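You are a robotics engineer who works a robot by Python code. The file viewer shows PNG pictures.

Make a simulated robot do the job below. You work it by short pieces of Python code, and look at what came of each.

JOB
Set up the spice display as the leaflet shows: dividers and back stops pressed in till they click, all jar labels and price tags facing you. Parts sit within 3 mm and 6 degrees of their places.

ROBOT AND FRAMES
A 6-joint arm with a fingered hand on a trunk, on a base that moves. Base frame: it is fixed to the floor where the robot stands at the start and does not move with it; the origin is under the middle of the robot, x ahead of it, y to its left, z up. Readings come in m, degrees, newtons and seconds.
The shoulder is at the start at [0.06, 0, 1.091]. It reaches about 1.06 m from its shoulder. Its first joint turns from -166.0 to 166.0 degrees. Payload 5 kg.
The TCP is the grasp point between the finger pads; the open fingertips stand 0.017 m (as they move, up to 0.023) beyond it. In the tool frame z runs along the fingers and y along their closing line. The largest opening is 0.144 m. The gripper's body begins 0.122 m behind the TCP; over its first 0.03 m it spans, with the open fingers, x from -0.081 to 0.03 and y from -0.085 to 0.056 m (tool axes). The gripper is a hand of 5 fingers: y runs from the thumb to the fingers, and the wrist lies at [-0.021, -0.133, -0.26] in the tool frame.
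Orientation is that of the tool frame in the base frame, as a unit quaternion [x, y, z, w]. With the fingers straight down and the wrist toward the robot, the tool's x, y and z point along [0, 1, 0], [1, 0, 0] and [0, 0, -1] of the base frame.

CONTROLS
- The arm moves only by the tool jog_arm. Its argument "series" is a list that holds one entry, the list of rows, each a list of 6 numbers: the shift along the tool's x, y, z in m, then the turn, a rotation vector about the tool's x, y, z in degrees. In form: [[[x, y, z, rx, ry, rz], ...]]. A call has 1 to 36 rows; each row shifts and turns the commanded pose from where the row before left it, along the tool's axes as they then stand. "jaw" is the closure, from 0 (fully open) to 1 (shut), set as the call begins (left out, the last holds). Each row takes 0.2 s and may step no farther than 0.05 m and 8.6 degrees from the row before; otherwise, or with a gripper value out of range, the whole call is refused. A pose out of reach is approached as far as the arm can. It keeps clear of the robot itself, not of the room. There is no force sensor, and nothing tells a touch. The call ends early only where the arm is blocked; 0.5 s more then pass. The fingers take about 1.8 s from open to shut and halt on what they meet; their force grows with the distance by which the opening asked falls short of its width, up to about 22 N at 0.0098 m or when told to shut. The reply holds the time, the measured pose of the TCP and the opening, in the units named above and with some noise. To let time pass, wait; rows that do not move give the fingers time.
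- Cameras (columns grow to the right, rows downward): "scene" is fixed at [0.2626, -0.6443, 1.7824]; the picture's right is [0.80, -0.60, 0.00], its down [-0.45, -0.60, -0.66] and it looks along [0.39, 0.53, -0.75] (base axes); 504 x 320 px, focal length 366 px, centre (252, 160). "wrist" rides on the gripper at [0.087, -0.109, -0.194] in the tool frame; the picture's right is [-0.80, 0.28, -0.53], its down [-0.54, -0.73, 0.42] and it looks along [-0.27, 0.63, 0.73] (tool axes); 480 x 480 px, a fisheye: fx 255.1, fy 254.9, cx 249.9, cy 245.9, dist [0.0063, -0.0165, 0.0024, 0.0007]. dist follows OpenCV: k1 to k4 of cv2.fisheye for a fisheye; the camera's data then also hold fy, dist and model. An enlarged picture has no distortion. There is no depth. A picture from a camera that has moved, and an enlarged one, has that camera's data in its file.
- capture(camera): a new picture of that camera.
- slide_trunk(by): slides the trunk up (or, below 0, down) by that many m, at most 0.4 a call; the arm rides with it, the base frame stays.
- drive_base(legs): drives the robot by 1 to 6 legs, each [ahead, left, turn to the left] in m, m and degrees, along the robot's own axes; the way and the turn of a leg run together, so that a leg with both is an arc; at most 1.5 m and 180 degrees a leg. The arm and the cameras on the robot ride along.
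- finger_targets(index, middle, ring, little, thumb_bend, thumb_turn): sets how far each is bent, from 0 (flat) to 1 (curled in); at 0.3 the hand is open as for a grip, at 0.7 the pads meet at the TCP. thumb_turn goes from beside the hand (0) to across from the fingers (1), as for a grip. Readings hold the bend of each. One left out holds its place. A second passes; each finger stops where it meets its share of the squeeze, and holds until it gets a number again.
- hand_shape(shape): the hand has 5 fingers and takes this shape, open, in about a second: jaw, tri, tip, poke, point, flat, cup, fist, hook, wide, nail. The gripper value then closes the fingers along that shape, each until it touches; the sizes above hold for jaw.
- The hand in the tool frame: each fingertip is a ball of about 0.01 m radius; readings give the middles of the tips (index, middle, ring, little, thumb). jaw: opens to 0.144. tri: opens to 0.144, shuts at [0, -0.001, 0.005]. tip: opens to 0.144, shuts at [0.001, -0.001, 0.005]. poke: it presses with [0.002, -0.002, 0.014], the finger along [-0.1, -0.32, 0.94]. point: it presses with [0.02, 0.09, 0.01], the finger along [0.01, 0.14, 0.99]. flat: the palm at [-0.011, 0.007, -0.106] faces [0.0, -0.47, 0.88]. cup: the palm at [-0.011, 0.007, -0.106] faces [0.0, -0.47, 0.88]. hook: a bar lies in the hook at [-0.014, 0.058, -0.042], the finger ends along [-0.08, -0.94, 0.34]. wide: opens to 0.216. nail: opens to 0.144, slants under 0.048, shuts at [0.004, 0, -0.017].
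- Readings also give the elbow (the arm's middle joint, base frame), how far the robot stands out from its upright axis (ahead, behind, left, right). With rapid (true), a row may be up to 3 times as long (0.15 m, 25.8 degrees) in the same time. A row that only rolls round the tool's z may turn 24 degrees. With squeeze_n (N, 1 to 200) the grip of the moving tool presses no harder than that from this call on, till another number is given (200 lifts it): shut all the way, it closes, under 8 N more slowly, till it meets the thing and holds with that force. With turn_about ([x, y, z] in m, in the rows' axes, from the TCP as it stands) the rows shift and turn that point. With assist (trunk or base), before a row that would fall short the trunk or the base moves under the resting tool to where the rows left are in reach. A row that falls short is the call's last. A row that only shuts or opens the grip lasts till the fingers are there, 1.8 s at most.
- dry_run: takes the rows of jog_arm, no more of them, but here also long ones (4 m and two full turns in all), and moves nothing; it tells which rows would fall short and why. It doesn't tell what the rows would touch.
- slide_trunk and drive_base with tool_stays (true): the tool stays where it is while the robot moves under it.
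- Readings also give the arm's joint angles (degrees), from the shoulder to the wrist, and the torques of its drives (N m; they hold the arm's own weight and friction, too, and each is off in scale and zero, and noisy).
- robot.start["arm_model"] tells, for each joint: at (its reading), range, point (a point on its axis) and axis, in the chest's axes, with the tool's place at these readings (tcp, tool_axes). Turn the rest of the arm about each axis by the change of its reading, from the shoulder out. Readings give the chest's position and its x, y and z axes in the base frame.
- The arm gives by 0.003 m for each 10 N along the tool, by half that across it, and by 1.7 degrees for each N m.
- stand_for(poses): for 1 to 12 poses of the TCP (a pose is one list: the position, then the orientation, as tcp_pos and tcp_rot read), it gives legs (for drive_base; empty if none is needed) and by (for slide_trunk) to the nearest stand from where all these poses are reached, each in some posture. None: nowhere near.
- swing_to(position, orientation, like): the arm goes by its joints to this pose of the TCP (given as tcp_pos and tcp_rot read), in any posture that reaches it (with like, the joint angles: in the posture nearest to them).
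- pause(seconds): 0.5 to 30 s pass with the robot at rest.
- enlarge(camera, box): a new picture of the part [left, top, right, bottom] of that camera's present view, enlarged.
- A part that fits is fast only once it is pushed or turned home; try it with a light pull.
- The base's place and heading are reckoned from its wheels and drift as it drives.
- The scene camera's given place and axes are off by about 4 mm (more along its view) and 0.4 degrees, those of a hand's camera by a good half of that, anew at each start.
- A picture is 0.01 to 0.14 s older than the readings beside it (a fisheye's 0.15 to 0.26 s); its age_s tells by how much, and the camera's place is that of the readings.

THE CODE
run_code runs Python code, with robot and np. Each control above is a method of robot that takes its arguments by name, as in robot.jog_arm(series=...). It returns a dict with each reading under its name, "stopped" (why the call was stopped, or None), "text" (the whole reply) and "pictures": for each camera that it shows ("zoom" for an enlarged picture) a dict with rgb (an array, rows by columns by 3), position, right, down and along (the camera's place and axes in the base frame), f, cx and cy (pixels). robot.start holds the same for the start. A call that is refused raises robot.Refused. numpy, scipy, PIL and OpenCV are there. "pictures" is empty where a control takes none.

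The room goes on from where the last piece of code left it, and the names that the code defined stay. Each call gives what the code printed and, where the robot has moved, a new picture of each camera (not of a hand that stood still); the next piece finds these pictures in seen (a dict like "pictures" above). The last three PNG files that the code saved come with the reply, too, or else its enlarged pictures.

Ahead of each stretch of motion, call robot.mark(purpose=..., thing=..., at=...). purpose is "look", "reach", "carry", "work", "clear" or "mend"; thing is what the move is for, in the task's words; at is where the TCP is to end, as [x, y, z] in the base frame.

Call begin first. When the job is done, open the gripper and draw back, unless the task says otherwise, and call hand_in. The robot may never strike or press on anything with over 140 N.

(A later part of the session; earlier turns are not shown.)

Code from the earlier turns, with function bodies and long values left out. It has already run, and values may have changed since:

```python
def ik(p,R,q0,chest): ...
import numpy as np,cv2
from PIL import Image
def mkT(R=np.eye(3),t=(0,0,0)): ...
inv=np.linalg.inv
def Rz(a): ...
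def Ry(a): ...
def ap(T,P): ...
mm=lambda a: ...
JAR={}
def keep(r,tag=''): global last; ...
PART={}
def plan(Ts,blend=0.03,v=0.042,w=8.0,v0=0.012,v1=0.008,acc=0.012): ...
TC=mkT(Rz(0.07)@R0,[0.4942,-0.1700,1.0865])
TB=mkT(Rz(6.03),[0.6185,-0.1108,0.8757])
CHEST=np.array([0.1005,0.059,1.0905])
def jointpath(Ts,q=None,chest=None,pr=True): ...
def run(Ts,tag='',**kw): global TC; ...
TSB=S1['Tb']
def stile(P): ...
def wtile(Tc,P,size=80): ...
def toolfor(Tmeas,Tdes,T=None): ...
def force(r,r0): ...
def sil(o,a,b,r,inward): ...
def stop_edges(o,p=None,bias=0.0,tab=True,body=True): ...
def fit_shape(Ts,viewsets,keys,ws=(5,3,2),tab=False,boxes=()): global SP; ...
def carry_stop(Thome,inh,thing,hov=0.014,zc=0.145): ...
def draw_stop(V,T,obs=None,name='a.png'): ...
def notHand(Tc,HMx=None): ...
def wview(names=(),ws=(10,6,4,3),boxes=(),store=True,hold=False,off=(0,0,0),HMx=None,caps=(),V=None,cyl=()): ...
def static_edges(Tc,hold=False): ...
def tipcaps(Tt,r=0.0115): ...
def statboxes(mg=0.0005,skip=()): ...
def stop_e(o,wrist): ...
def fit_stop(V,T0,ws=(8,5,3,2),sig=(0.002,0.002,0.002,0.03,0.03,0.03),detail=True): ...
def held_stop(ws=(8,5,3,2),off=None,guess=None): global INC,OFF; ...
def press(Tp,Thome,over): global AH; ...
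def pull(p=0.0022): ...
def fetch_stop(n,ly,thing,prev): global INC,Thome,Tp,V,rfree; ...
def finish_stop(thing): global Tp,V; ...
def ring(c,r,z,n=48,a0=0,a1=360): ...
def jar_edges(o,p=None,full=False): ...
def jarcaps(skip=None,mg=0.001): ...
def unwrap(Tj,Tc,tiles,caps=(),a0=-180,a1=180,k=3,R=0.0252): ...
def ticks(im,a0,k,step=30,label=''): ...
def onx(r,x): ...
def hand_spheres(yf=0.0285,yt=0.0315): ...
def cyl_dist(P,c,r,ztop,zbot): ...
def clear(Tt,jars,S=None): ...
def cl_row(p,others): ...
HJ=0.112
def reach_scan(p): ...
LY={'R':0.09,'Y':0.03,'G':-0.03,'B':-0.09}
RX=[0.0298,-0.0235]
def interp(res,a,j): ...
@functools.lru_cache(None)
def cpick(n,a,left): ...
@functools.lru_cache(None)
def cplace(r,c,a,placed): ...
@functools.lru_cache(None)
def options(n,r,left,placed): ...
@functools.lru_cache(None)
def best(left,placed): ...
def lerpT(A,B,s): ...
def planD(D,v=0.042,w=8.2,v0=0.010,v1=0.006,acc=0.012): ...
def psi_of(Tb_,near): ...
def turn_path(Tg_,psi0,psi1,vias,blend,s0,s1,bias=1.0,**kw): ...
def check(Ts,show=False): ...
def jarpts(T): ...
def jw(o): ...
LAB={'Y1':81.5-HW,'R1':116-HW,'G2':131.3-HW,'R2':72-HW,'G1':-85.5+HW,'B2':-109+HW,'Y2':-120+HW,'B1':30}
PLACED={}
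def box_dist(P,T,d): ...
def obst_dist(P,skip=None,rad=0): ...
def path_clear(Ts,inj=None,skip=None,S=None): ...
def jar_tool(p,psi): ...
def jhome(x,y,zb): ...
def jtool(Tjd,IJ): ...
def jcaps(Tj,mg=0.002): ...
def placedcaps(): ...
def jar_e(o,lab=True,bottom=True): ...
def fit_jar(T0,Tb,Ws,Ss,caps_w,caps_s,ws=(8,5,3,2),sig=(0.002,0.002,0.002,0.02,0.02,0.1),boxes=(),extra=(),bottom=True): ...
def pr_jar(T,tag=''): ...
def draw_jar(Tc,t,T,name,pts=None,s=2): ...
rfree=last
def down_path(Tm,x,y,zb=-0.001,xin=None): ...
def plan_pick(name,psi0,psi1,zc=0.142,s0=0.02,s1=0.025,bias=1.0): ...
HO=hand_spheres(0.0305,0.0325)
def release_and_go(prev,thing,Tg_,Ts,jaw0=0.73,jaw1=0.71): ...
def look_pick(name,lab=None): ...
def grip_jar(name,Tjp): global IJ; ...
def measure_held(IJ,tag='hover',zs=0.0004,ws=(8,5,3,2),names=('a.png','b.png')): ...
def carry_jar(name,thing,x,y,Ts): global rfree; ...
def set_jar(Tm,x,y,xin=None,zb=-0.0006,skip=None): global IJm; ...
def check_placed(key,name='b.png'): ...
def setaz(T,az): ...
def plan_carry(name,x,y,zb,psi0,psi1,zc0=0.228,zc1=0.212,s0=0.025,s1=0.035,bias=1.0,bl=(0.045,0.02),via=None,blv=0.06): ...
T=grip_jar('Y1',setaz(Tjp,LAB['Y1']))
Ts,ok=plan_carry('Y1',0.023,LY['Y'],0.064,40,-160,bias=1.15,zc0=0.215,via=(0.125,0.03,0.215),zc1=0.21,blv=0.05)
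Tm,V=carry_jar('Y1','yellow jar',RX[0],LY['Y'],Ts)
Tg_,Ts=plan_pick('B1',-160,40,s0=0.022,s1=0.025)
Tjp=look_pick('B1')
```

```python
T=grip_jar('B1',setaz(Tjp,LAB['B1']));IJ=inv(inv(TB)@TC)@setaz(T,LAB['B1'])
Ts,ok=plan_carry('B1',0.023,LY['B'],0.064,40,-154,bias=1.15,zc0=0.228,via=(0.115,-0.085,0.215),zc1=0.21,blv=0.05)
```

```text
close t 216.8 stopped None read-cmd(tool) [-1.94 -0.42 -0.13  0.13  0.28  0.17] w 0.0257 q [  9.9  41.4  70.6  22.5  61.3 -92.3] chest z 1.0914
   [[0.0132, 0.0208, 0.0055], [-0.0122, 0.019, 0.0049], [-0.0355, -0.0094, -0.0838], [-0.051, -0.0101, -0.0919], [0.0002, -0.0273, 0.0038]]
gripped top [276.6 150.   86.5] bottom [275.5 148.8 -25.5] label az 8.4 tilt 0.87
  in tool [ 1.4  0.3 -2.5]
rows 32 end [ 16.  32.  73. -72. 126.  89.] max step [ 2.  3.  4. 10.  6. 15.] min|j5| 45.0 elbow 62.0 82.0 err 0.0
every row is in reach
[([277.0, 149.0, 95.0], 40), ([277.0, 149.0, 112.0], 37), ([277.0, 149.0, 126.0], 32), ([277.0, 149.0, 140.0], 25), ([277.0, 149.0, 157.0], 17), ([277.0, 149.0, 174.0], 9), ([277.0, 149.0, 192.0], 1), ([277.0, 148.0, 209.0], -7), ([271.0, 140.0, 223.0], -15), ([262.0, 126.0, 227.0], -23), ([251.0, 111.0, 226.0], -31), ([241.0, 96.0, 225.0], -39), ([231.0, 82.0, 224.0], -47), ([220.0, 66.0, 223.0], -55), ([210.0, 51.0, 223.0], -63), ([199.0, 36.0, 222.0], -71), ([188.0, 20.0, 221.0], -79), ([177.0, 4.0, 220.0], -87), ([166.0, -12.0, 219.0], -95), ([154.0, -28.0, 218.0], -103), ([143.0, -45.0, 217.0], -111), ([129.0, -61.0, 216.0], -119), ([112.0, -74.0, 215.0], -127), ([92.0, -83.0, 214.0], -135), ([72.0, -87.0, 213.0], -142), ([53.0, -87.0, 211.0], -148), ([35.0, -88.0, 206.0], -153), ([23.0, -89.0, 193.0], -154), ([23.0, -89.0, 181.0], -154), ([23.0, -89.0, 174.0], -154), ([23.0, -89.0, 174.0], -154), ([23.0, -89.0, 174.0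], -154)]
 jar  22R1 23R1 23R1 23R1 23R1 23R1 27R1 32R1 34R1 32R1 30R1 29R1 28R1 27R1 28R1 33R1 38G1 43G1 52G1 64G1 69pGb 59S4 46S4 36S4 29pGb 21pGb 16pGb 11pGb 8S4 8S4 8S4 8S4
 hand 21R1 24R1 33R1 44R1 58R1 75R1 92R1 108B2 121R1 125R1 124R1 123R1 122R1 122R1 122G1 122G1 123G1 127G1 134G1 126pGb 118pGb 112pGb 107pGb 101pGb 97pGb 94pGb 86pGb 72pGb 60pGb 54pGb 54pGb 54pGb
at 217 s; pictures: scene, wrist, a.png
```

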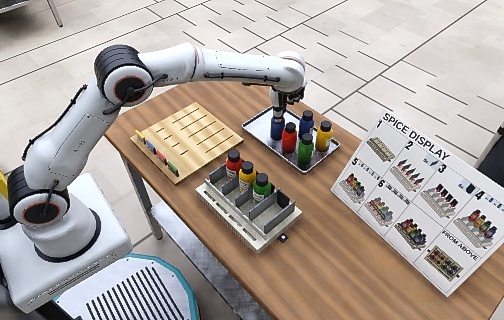

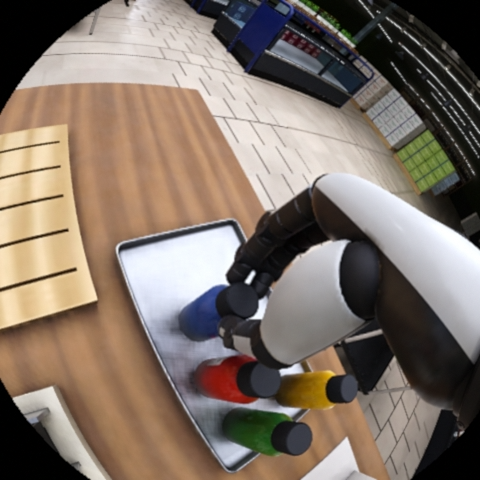

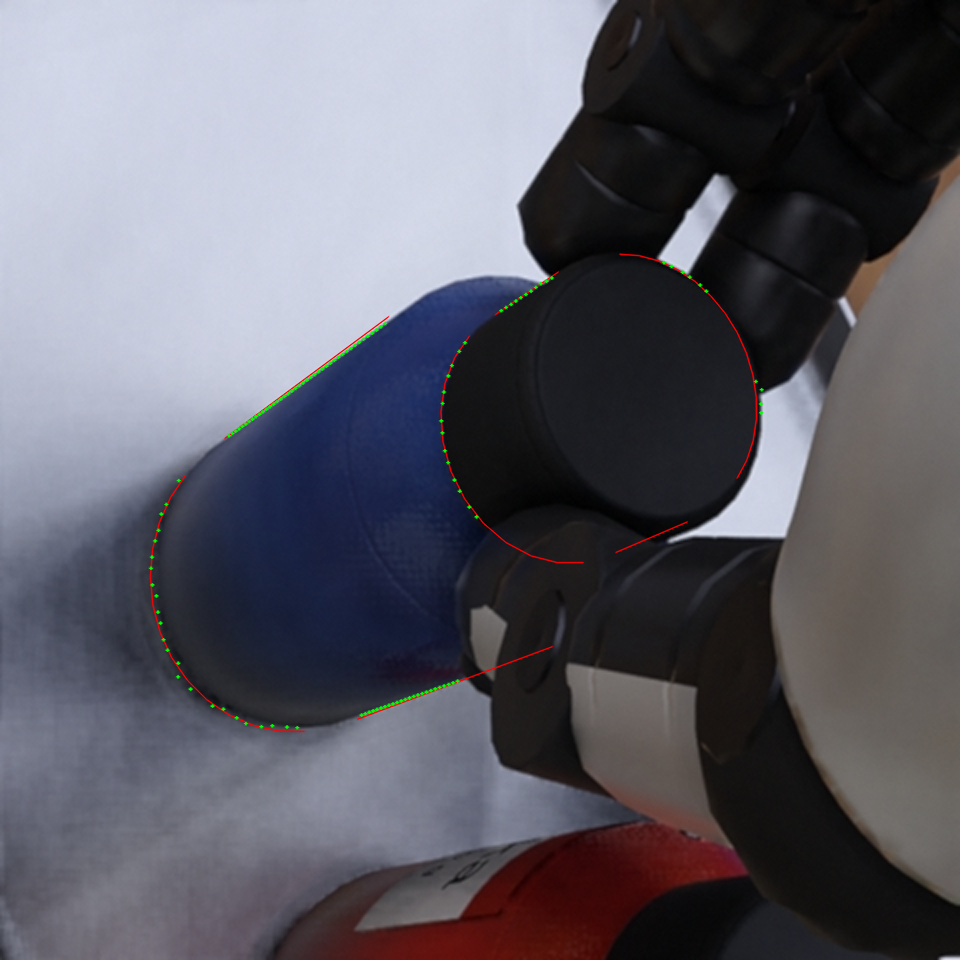

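```python
assert ok
Tm,V=carry_jar('B1','blue jar',RX[0],LY['B'],Ts)
u=unwrap(Tm@mkT(Rz(-180-(np.degrees(np.arctan2(Tm[1,0],Tm[0,0]))-180))),TSB,[V['S']],a0=140,a1=310,k=6);Image.fromarray(ticks(cv2.resize(u,None,fx=1,fy=3),140,6,10)).save('c.png')
```

```text
carry t 223.4 stopped None read-cmd(tool) [ 2.75  1.83  1.35 -0.15 -0.04  0.11] w 0.0257 q [ 16.2  31.8  73.5 -72.1 125.8  88.8] chest z 1.0906
   [[0.0136, 0.0212, 0.005], [-0.0132, 0.0181, 0.0054], [-0.0351, -0.0058, -0.0937], [-0.0512, -0.008, -0.0998], [-0.0001, -0.0256, 0.0037]]
wrist pnp n 677 med 0.14 inl 0.94 tool-cmd [ 2.22 -0.13  1.58 -0.35 -0.18 -0.08] tiles 7
pred top [ 24.1 -92.  174.4] bottom [ 23.3 -91.9  62.4] label az 180.1 tilt 0.40
hover top [ 25.1 -91.8 175.5] bottom [ 23.3 -91.3  63.5] label az 183.3 tilt 0.94
at 223 s; pictures: scene, wrist, a.png, b.png, c.png
```

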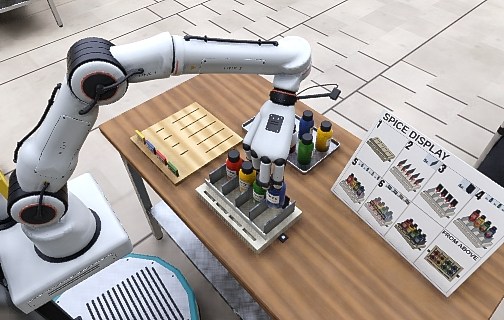

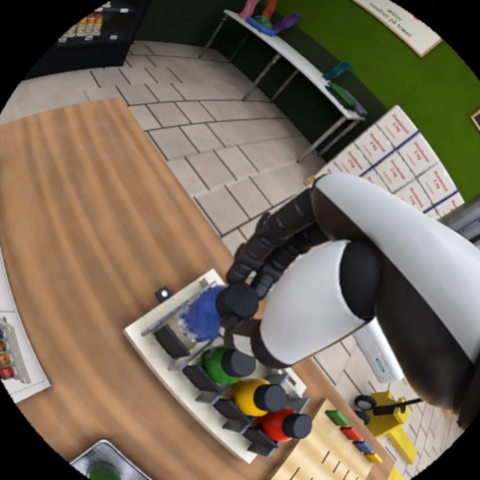

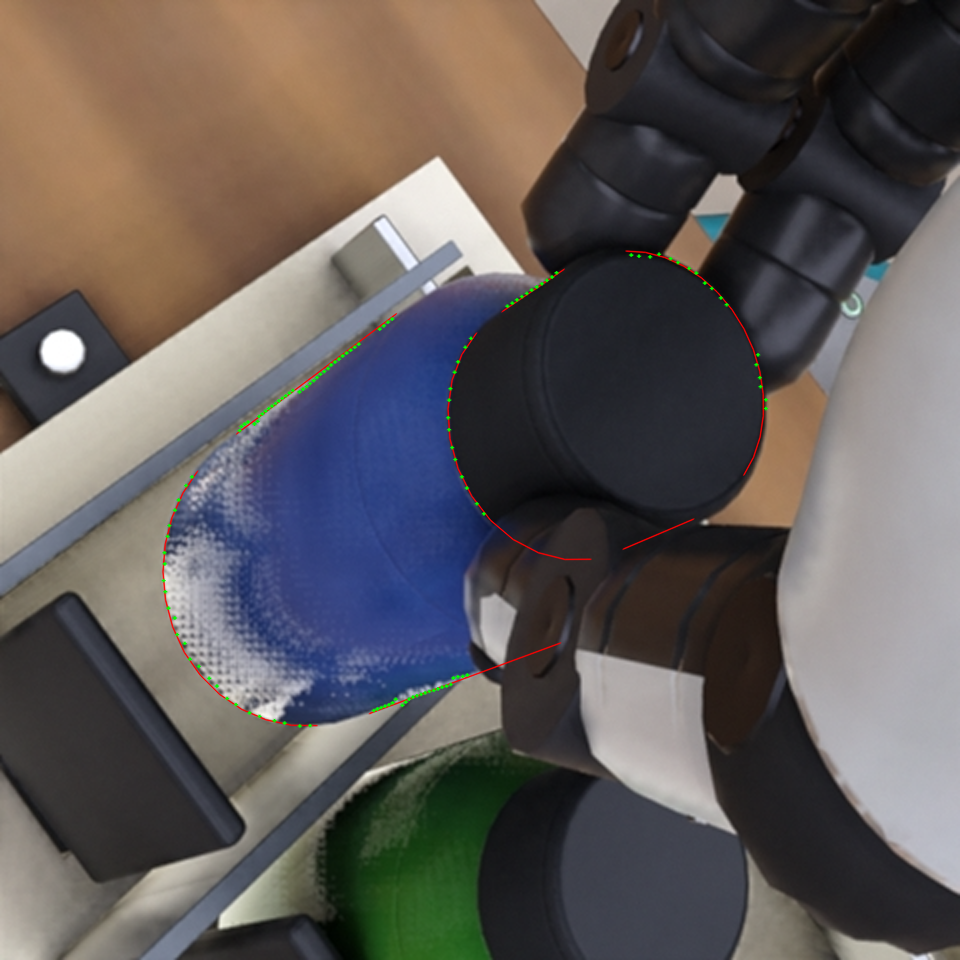

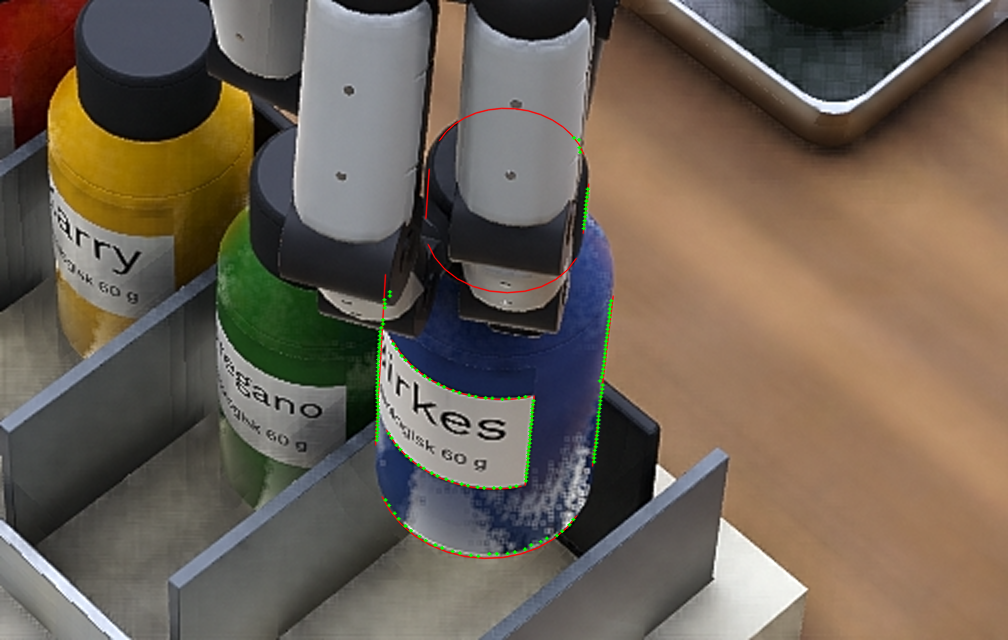

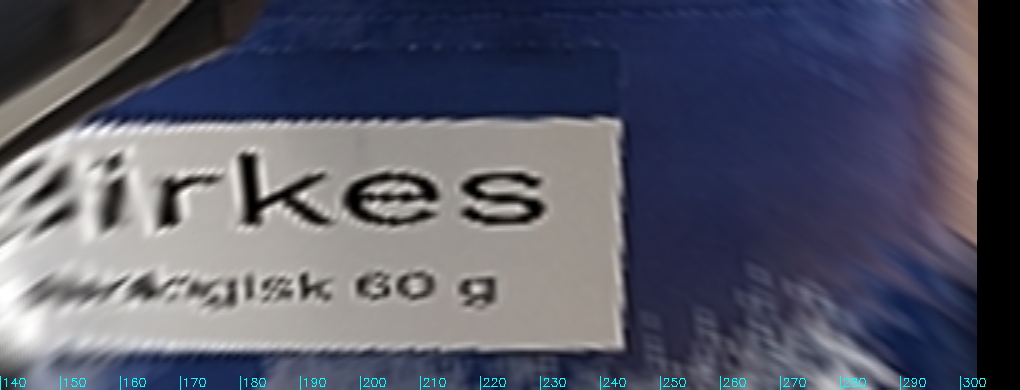

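```python
Tm2,V2=set_jar(Tm,RX[0],LY['B'],0.025,zb=-0.001)
```

```text
jar  7S4 3D4 3D4 3D4 2S4 1S4 1S4 1S4 1S4 1S4
 hand 50pGb 43pGb 34pGb 27pGb 24pGb 23pGb 23pGb 22pGb 22pGb 22pGb
rows 10 end [ 16.  36.  77. -65. 117. 100.] max step [0. 1. 1. 1. 2. 2.] min|j5| 117.0 elbow 73.0 77.0 err 0.0
every row is in reach
down t 225.5 stopped None read-cmd(tool) [ 1.19  2.14 -1.7  -0.19  0.05 -0.14] w 0.0252 q [ 16.1  35.3  76.8 -65.3 117.2 100.1] chest z 1.0906
force [-1.4  0.8  0.1]
wrist pnp n 685 med 0.16 inl 0.9 tool-cmd [ 1.27 -0.22 -0.28 -0.53 -0.04 -0.26] tiles 9
pred top [ 29.5 -89.  112.8] bottom [ 29.3 -89.4   0.8] label az 180.2 tilt 0.22
down top [ 29.5 -88.7 112.8] bottom [ 29.2 -89.    0.8] label az 180.1 tilt 0.24
at 226 s; pictures: scene, wrist, a.png, b.png
```

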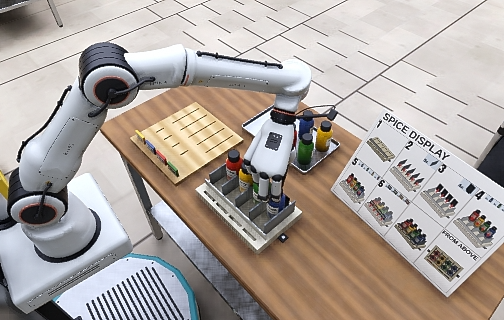

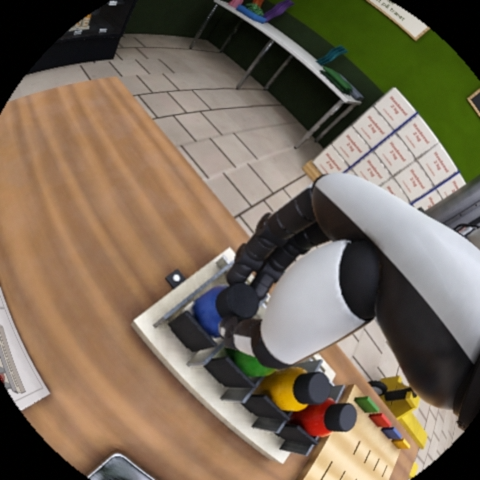

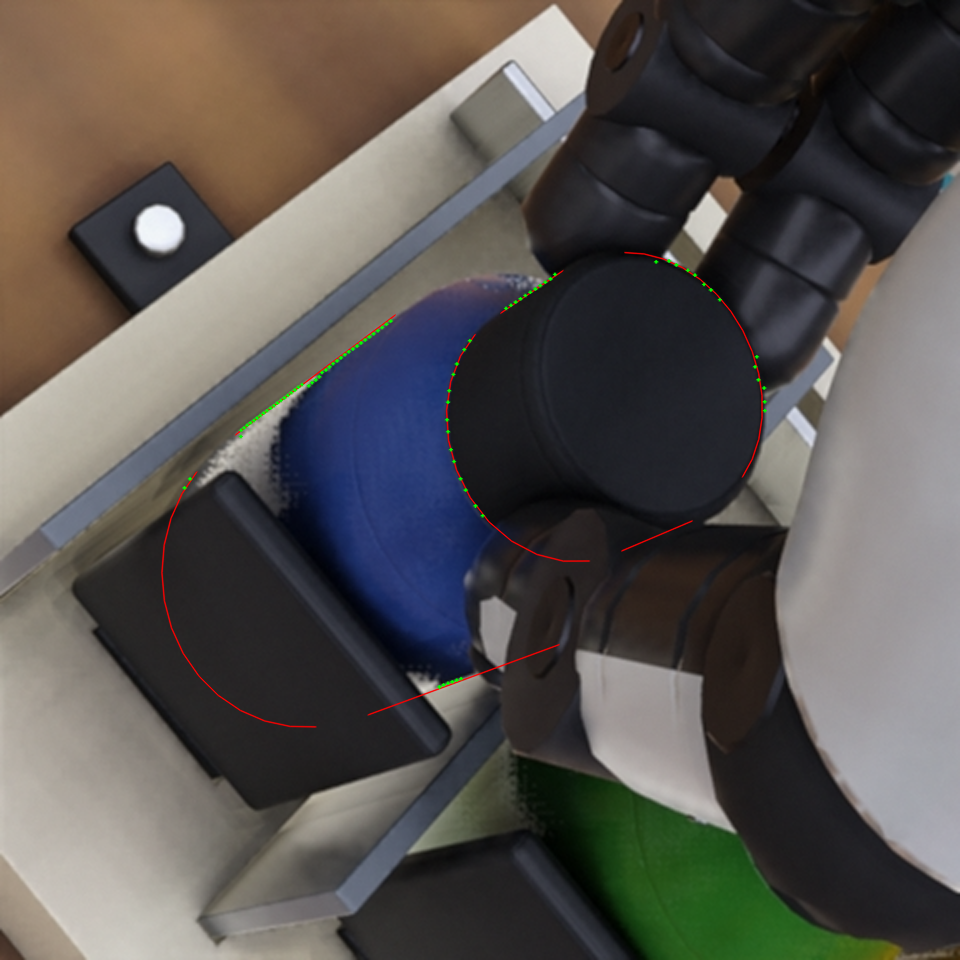

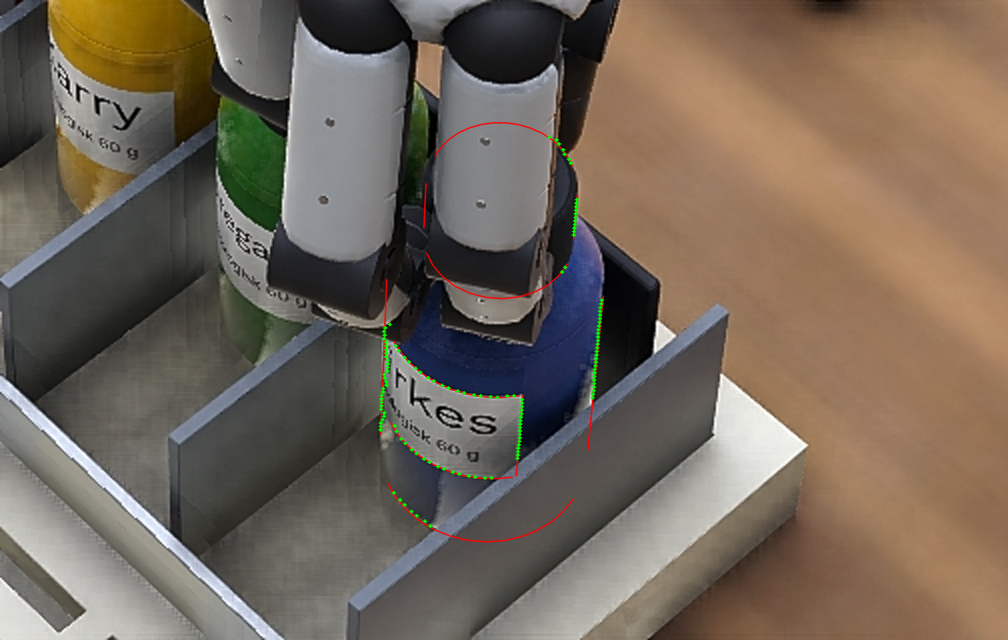

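```python
Tn=TB@mkT(t=(0.0005,-0.0008,-0.001))@inv(TB)@TC
run([Tn],'down');print('force',force(last,rfree))
PLACED['Bb']=np.array([0.030,-0.0897,0.112])
LAB['R1']-=1
Tg_,Ts=plan_pick('R1',-157,-42,s0=0.022,s1=0.04)
assert check(Ts,True);path_clear(Ts,None,'R1',HO)
for a in (-55,-50,-45,-40,-35):
    Tp_=jar_tool(JAR['R1'],a);Tq_=jar_tool(np.array([RX[1],LY['R'],0.112]),a+180-LAB['R1'])
    q,e=ik(Tq_[:3,3],Tq_[:3,:3],[25,25,90,0,106,-150],CHEST)
    print(a,obst_dist(ap(inv(TB)@Tp_,HO[:,:3]),'R1',HO[:,3]),obst_dist(ap(inv(TB)@Tq_,HO[:,:3]),'R1',HO[:,3]),q.round(0),round(e,4))
```

```text
down t 226.0 stopped None read-cmd(tool) [ 1.13  1.52 -1.2  -0.28  0.11 -0.14] w 0.0252 q [ 16.2  35.5  76.6 -65.3 117.1 100.1] chest z 1.0906
force [-1.7  1.3 -2.4]
rows 22 end [  1.  31.  87. -47.  41.  49.] max step [2. 2. 1. 3. 6. 5.] min|j5| 41.0 elbow 76.0 87.0 err 0.0
every row is in reach
[([28.0, -88.0, 119.0], -157), ([28.0, -87.0, 136.0], -155), ([35.0, -83.0, 148.0], -149), ([50.0, -72.0, 152.0], -142), ([67.0, -60.0, 152.0], -134), ([85.0, -47.0, 151.0], -126), ([102.0, -35.0, 150.0], -118), ([120.0, -22.0, 149.0], -110), ([137.0, -10.0, 148.0], -102), ([155.0, 3.0, 148.0], -93), ([172.0, 15.0, 147.0], -85), ([190.0, 28.0, 146.0], -77), ([208.0, 40.0, 145.0], -69), ([225.0, 52.0, 144.0], -61), ([240.0, 63.0, 142.0], -54), ([252.0, 72.0, 136.0], -48), ([260.0, 77.0, 123.0], -43), ([261.0, 78.0, 104.0], -42), ([261.0, 78.0, 91.0], -42), ([261.0, 78.0, 84.0], -42), ([261.0, 78.0, 84.0], -42), ([261.0, 78.0, 84.0], -42)]
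 hand 3pBb 5pBb 16pBb 22pBb 24pBb 24pBb 32pBb 42pGb 57pGb 75pGb 72G1 55G1 45G1 43G1 41G1 37G1 30G1 20G1 11G1 8G1 8G1 8G1
-55 (-1, 'G1') (12, 'pRb') [  28.   12.  111.   13.   85. -146.] 0.0
-50 (2, 'G1') (15, 'pRb') [  27.   14.  109.   10.   89. -150.] 0.0
-45 (6, 'G1') (18, 'pRb') [  27.   15.  107.    7.   92. -154.] 0.0
-40 (10, 'G1') (20, 'pRb') [  26.   17.  105.    4.   95. -158.] 0.0
-35 (11, 'B2') (22, 'pRb') [  25.   18.  103.    1.   98. -162.] 0.0
at 226 s; pictures: scene, wrist
```

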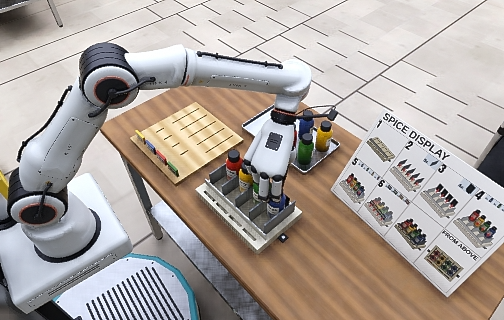

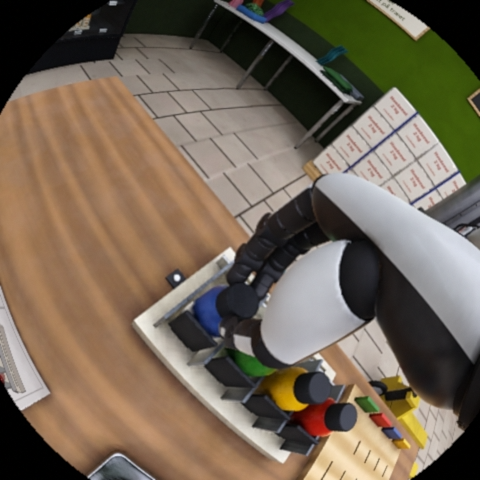

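```python
Tg_,Ts=plan_pick('R1',-157,-41,s0=0.022,s1=0.045)
assert check(Ts);path_clear(Ts,None,'R1',HO)
release_and_go('blue jar','red jar',Tg_,Ts,0.72,None)
Tjp=look_pick('R1');check_placed('Bb')
```

```text
rows 23 end [  1.  31.  87. -46.  41.  48.] max step [2. 2. 1. 3. 6. 6.] min|j5| 41.0 elbow 76.0 87.0 err 0.0
every row is in reach
 hand 3pBb 5pBb 15pBb 21pBb 24pBb 24pBb 28pBb 39pGb 50pGb 66pGb 83G1 65G1 51G1 44G1 43G1 40G1 37G1 29G1 19G1 12G1 9G1 9G1 9G1
open t 227.5 stopped None read-cmd(tool) [ 2.21  2.45  0.01 -0.28  0.11 -0.14] w 0.0407 q [ 16.2  35.6  76.7 -65.2 117.  100.2] chest z 1.0906
  released: width 0.0407 [[0.0122, 0.0304, 0.0061], [-0.0115, 0.0298, 0.0047], [-0.0349, -0.0114, -0.0813], [-0.052, -0.0114, -0.0885], [0.0002, -0.0325, 0.0042]]
reach t 232.5 stopped None read-cmd(tool) [-1.44  1.59 -0.76  0.07 -0.21  0.09] w 0.0407 q [  1.4  30.9  87.5 -46.3  40.7  48. ] chest z 1.0915
R1 top [262.3  77.5  86.5] bottom [262.3  77.4 -25.5] label az 55.9 tilt 0.06
  in tool [ 0.8  1.3 -2.5]
placed Bb top [ 29.8 -89.7 112. ] bottom [ 29.9 -89.6  -0. ] label az 180.6 tilt 0.09
at 233 s; pictures: scene, wrist, a.png, b.png
```

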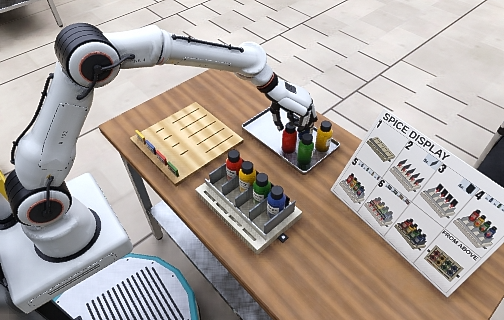

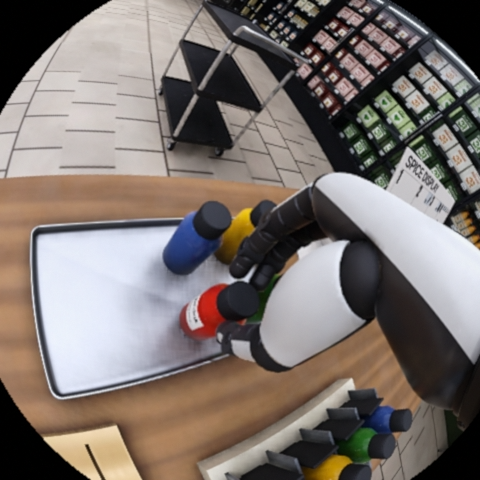

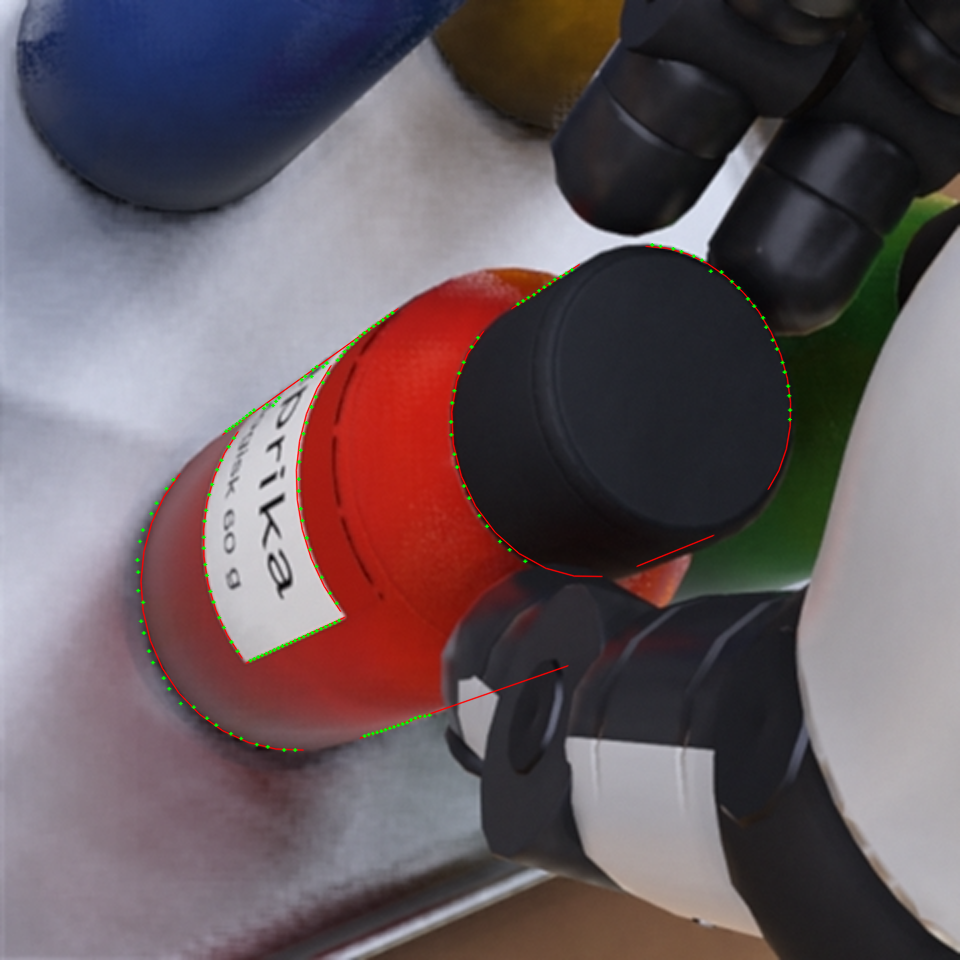

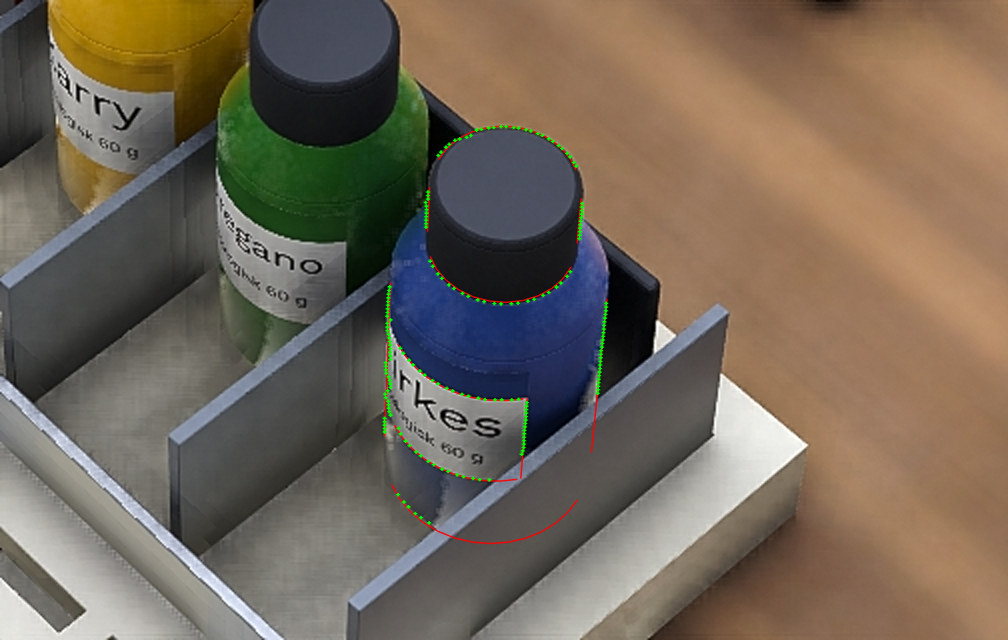

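```python
T=grip_jar('R1',Tjp);IJ=inv(inv(TB)@TC)@setaz(T,55.7)
Ts,ok=plan_carry('R1',-0.032,LY['R'],0.064,-41,83,bias=1.0,zc0=0.17,via=(0.13,0.085,0.25),zc1=0.25,blv=0.05,bl=(0.025,0.03),s1=0.07)
Q=jointpath(Ts);print(Q.round(0))
```

```text
close t 234.0 stopped None read-cmd(tool) [-1.52  1.65 -0.56  0.07 -0.21  0.09] w 0.027 q [  1.4  30.9  87.6 -46.3  40.7  48.1] chest z 1.0914
   [[0.0132, 0.0223, 0.0043], [-0.0119, 0.0219, 0.0048], [-0.0355, -0.01, -0.0872], [-0.0507, -0.0103, -0.0951], [0.0004, -0.0252, 0.0039]]
gripped top [262.8  77.1  86.5] bottom [261.2  77.2 -25.5] label az 56.2 tilt 0.85
  in tool [ 0.8  2.1 -2.5]
rows 24 end [  27.   12.  102.    0.  104. -157.] max step [ 2.  3.  3. 11.  8. 18.] min|j5| 39.0 elbow 85.0 102.0 err 0.0
every row is in reach
[([261.0, 78.0, 95.0], -41), ([261.0, 78.0, 114.0], -39), ([261.0, 78.0, 131.0], -34), ([260.0, 78.0, 151.0], -27), ([251.0, 78.0, 172.0], -19), ([232.0, 79.0, 187.0], -10), ([212.0, 80.0, 200.0], -2), ([192.0, 82.0, 212.0], 6), ([172.0, 83.0, 224.0], 14), ([150.0, 84.0, 236.0], 22), ([128.0, 85.0, 244.0], 30), ([105.0, 85.0, 248.0], 38), ([81.0, 86.0, 250.0], 46), ([57.0, 86.0, 250.0], 54), ([34.0, 87.0, 250.0], 62), ([10.0, 87.0, 250.0], 70), ([-11.0, 88.0, 250.0], 78), ([-28.0, 88.0, 237.0], 83), ([-31.0, 88.0, 212.0], 83), ([-31.0, 88.0, 194.0], 83), ([-31.0, 88.0, 181.0], 83), ([-31.0, 88.0, 174.0], 83), ([-31.0, 88.0, 174.0], 83), ([-31.0, 88.0, 174.0], 83)]
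 jar  21G1 21G1 21G1 22G1 22G1 27G1 40G1 52G1 69G1 81pRb 62pRb 43pRb 30pRb 28pRb 28pRb 28pRb 28pRb 23pRb 19pRb 12pRb 12pRb 12pRb 12pRb 12pRb
 hand 10G1 19G1 30G1 45G1 64G1 83G1 98G1 113G1 130G1 130pRb 128pRb 126pRb 124pRb 123pRb 122pYb 122pRb 122pRb 114pRb 91pRb 74pRb 62pRb 56pRb 56pRb 56pRb
rows 24 end [  27.   12.  102.    0.  104. -157.] max step [ 2.  3.  3. 11.  8. 18.] min|j5| 39.0 elbow 85.0 102.0 err 0.0
[[   1.   31.   88.  -46.   41.   48.]
 [   1.   30.   87.  -46.   42.   47.]
 [   2.   29.   86.  -43.   42.   42.]
 [   3.   27.   86.  -37.   41.   32.]
 [   4.   26.   85.  -28.   40.   18.]
 [   6.   23.   86.  -17.   39.    0.]
 [   9.   20.   88.   -6.   40.  -17.]
 [  11.   18.   90.    4.   43.  -35.]
 [  13.   15.   91.   11.   48.  -51.]
 [  16.   14.   92.   15.   54.  -65.]
 [  18.   13.   92.   17.   62.  -77.]
 [  20.   12.   92.   17.   69.  -89.]
 [  22.   11.   92.   16.   77. -100.]
 [  23.   11.   92.   14.   85. -111.]
 [  25.   11.   92.   11.   92. -121.]
 [  26.   11.   92.    7.   99. -131.]
 [  26.   10.   93.    3.  106. -141.]
 [  27.   10.   93.   -2.  112. -150.]
 [  27.   10.   95.   -4.  114. -157.]
 [  27.   10.   98.   -3.  110. -157.]
 [  27.   11.  100.   -1.  108. -157.]
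 [  27.   12.  101.   -0.  106. -157.]
 [  27.   12.  102.    0.  104. -157.]
 [  27.   12.  102.    0.  104. -157.]
 [  27.   12.  102.    0.  104. -157.]]
at 234 s; pictures: scene, wrist, a.png
```

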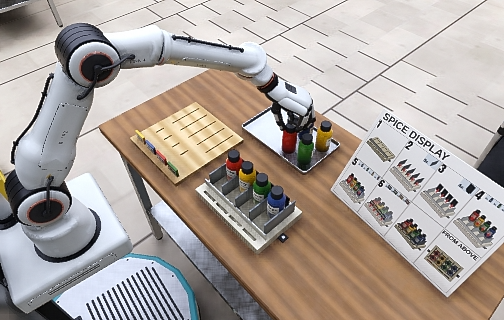

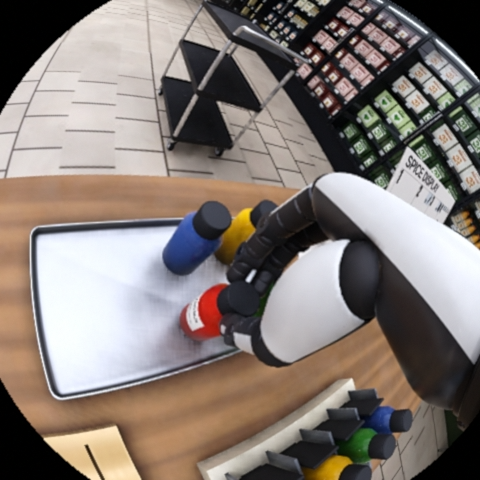

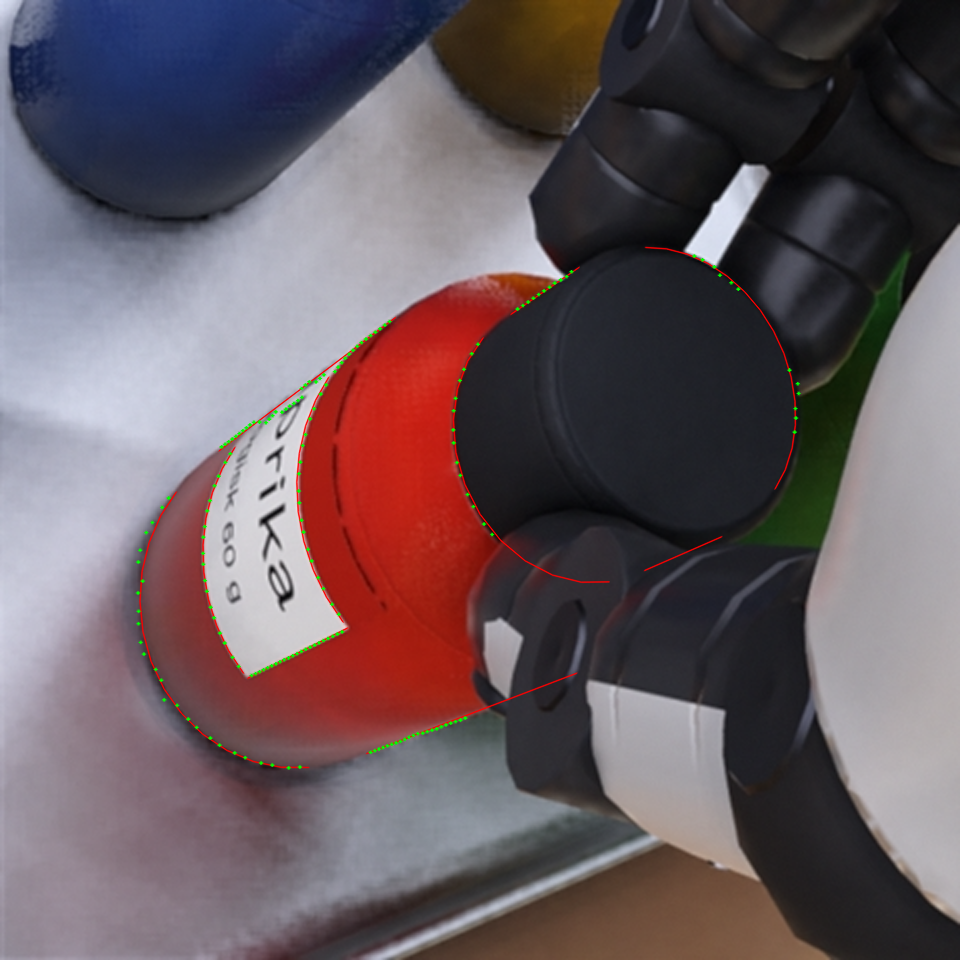

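```python
assert ok
Tm,V=carry_jar('R1','red jar',RX[1],LY['R'],Ts)
```

```text
carry t 239.2 stopped None read-cmd(tool) [-0.01 -2.52 -1.8  -0.07 -0.05  0.2 ] w 0.0267 q [  27.5   11.7  101.8    0.1  104.8 -157.4] chest z 1.0886
   [[0.013, 0.0223, 0.0058], [-0.0119, 0.0219, 0.0048], [-0.0349, -0.0058, -0.0933], [-0.0528, -0.0081, -0.0995], [0.0003, -0.0238, 0.0038]]
wrist pnp n 1310 med 0.18 inl 0.93 tool-cmd [ 0.11 -0.79 -0.87 -0.14  0.02  0.03] tiles 8
pred top [-32.2  89.2 176.9] bottom [-32.2  89.5  64.9] label az 180.0 tilt 0.14
hover top [-32.7  88.7 177.1] bottom [-31.9  89.4  65.1] label az 180.8 tilt 0.53
at 239 s; pictures: scene, wrist, a.png, b.png
```

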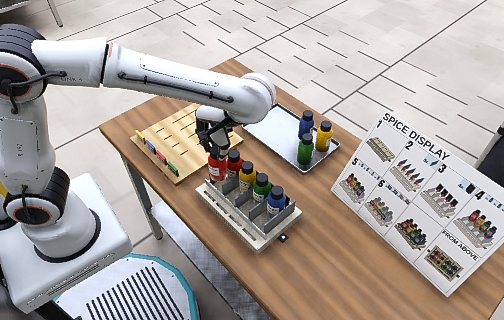

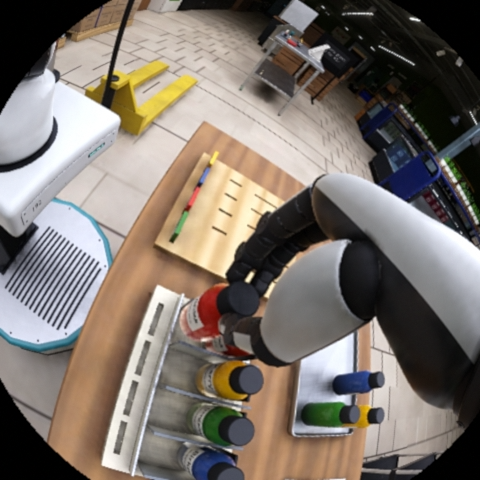

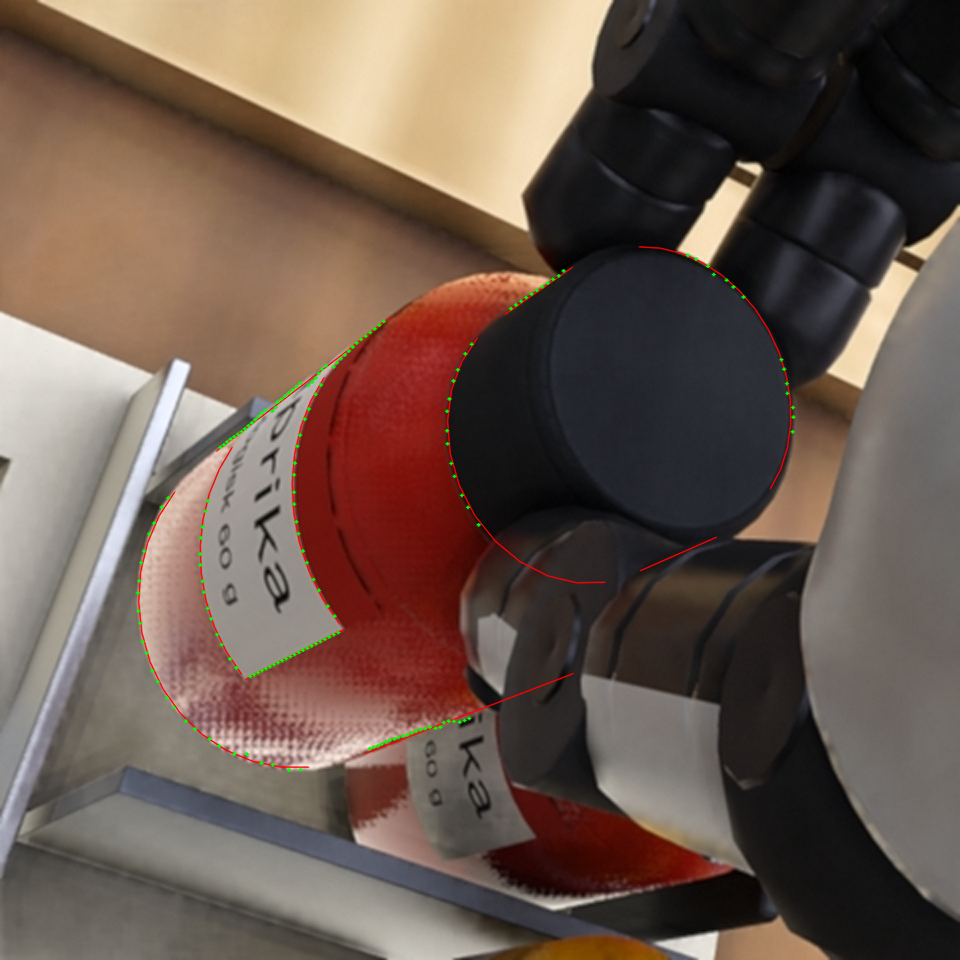

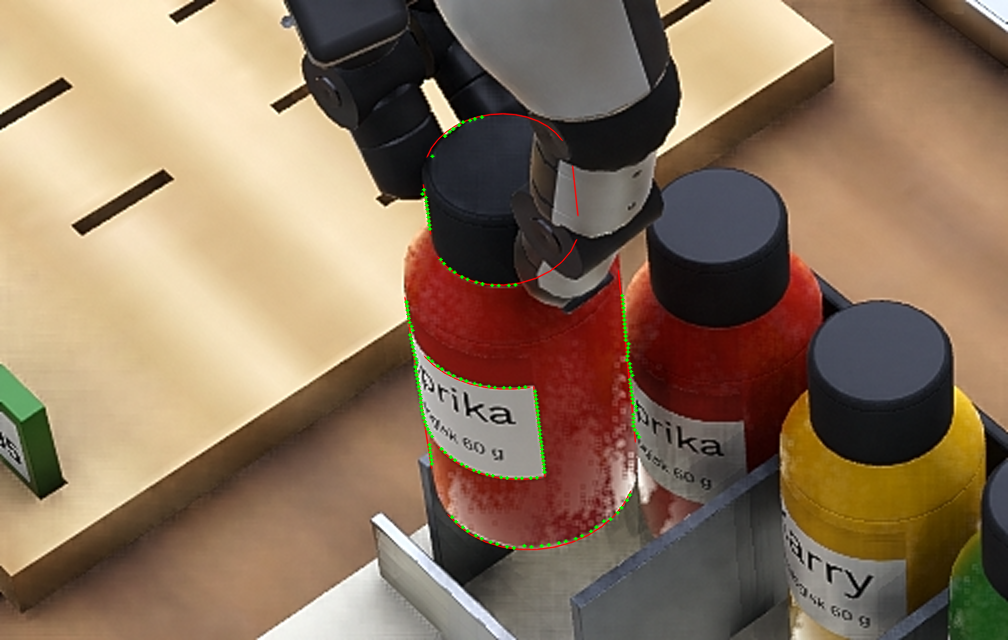

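```python
ims=[]
for k in ('Yb','Gb','Bb'):
    T0_=mkT(Rz(180),PLACED[k]);Wk=wtile(V['Tb'],jarpts(T0_));Sk=stile(jarpts(T0_));cp=sum([jcaps(mkT(t=p),0.001) for kk,p in PLACED.items() if kk!=k],[])+jcaps(Tm)+tipcaps(V['Tt'])
    Tq,obs=fit_jar(T0_,V['Tb'],[Wk],[Sk],cp,cp,boxes=statboxes(),sig=(0.002,0.002,0.001,0.002,0.002,0.1));pr_jar(Tq,k)
    u=unwrap(mkT(t=Tq[:3,3]),V['Tb'],[Wk],a0=100,a1=260,k=6);ims.append(ticks(cv2.resize(u,None,fx=1,fy=2),100,6,10,k))
Image.fromarray(np.vstack(ims)).save('c.png')
PART['rail_']=(mkT(t=(-0.052,0,0.0237)),np.array([0.003,0.27,0.0237]))
def down_path(Tm,x,y,zb=-0.001,xin=None):
    b=ap(Tm,[0,0,-HJ]);xin=b[0] if xin is None else xin;front=x<0
    A=toolfor(Tm,jhome(xin,y,min(b[2]-0.006,0.056)));B_=toolfor(Tm,jhome(x+0.0005,y,0.033) if front else jhome(x,y,0.012));C=toolfor(Tm,jhome(x,y,zb))
    Ts=plan([TC,A,B_,C],blend=0.004,v=0.016 if front else 0.02,v0=0.006,v1=0.003,acc=0.006)
    return Ts+[Ts[-1]]*2
IJm=inv(inv(TB)@TC)@Tm
Ts=down_path(Tm,-0.0236,LY['R'],xin=-0.029);path_clear(Ts,IJm);check(Ts)
RAILP=PART.pop('rail_')
print([mm(ap(inv(TB)@T@IJm,[0,0,-HJ])).tolist() for T in Ts])
```

```text
Yb top [ 29.9  30.4 112.6] bottom [30.2 30.7  0.6] label az 180.1 tilt 0.24
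Gb top [ 30.3 -30.3 112.2] bottom [ 30.5 -30.3   0.2] label az 179.0 tilt 0.10
Bb top [ 29.5 -89.6 112.4] bottom [ 29.7 -90.    0.4] label az 180.9 tilt 0.21
 jar  8D2 3D1 3D1 3D1 2rail_ 2rail_ 2rail_ 2rail_ 2rail_ 2rail_
 hand 51pRb 42pRb 31pRb 22pRb 18pRb 17pRb 17pRb 16pRb 16pRb 16pRb
rows 10 end [  26.   17.  105.    6.   94. -156.] max step [1. 1. 1. 1. 2. 1.] min|j5| 94.0 elbow 102.0 105.0 err 0.0
every row is in reach
[[-30.3, 89.7, 60.0], [-27.8, 90.0, 51.4], [-24.7, 90.0, 39.3], [-23.2, 90.0, 26.5], [-23.4, 90.0, 15.9], [-23.5, 90.0, 7.8], [-23.6, 90.0, 2.2], [-23.6, 90.0, -1.0], [-23.6, 90.0, -1.0], [-23.6, 90.0, -1.0]]
at 239 s; pictures: scene, wrist, c.png
```

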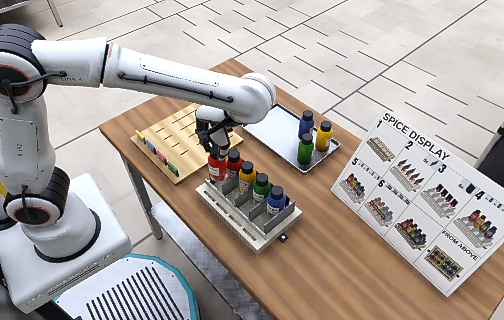

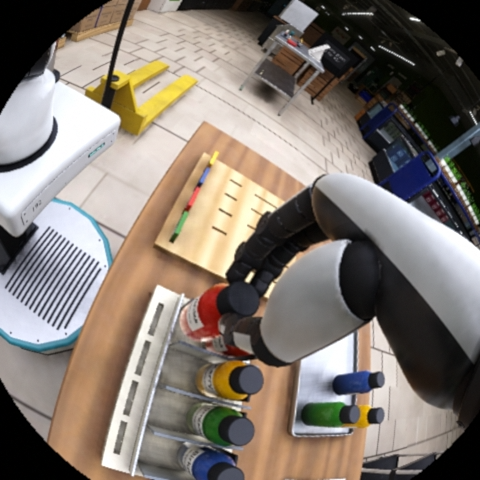

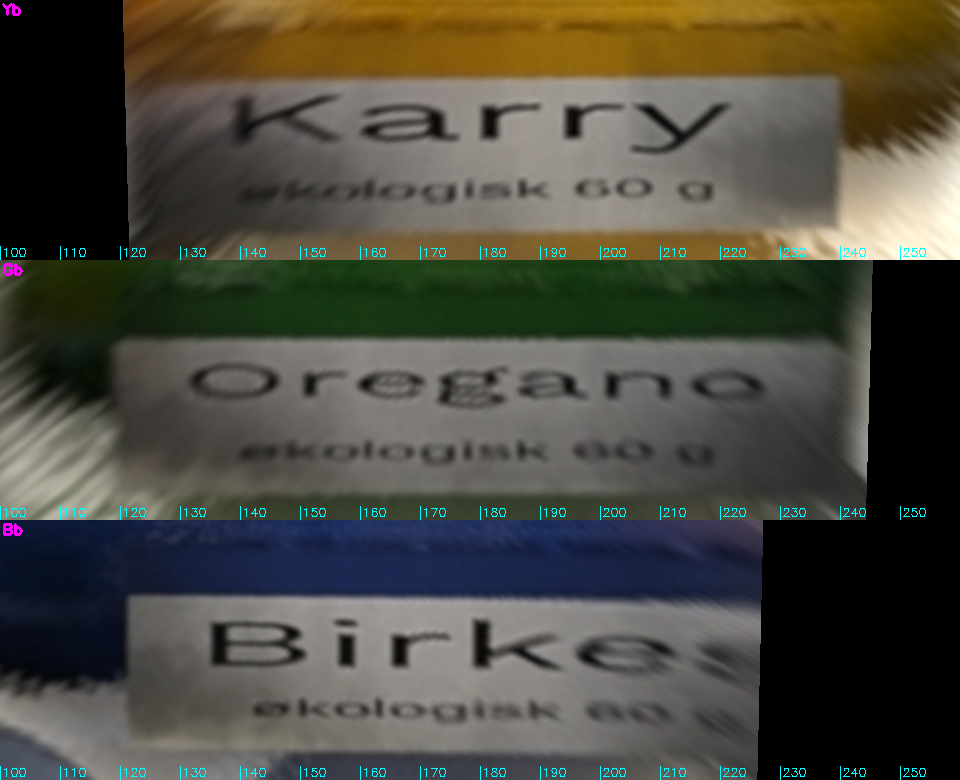

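```python
HW=60.0
Tm2,V2=set_jar(Tm,-0.0236,LY['R'],-0.029,zb=-0.001)
```

```text
jar  8D2 3D1 3D1 3D1 3D1 3D1 3D1 3D1 3D1 3D1
 hand 51pRb 42pRb 31pRb 22pRb 18pRb 17pRb 17pRb 16pRb 16pRb 16pRb
rows 10 end [  26.   17.  105.    6.   94. -156.] max step [1. 1. 1. 1. 2. 1.] min|j5| 94.0 elbow 102.0 105.0 err 0.0
every row is in reach
down t 241.3 stopped None read-cmd(tool) [ 1.25 -1.77 -2.39  0.    0.05 -0.07] w 0.0269 q [  26.6   16.6  105.     5.1   94.8 -156.1] chest z 1.0887
force [-0.4  0.8 -4.2]
wrist pnp n 1323 med 0.23 inl 0.94 tool-cmd [-0.26 -1.56 -1.5  -0.08  0.01 -0.22] tiles 10
pred top [-23.3  89.2 111.6] bottom [-23.3  89.1  -0.4] label az 180.3 tilt 0.05
down top [-23.8  88.8 112.5] bottom [-23.3  89.    0.5] label az 180.5 tilt 0.29
at 241 s; pictures: scene, wrist, a.png, b.png
```

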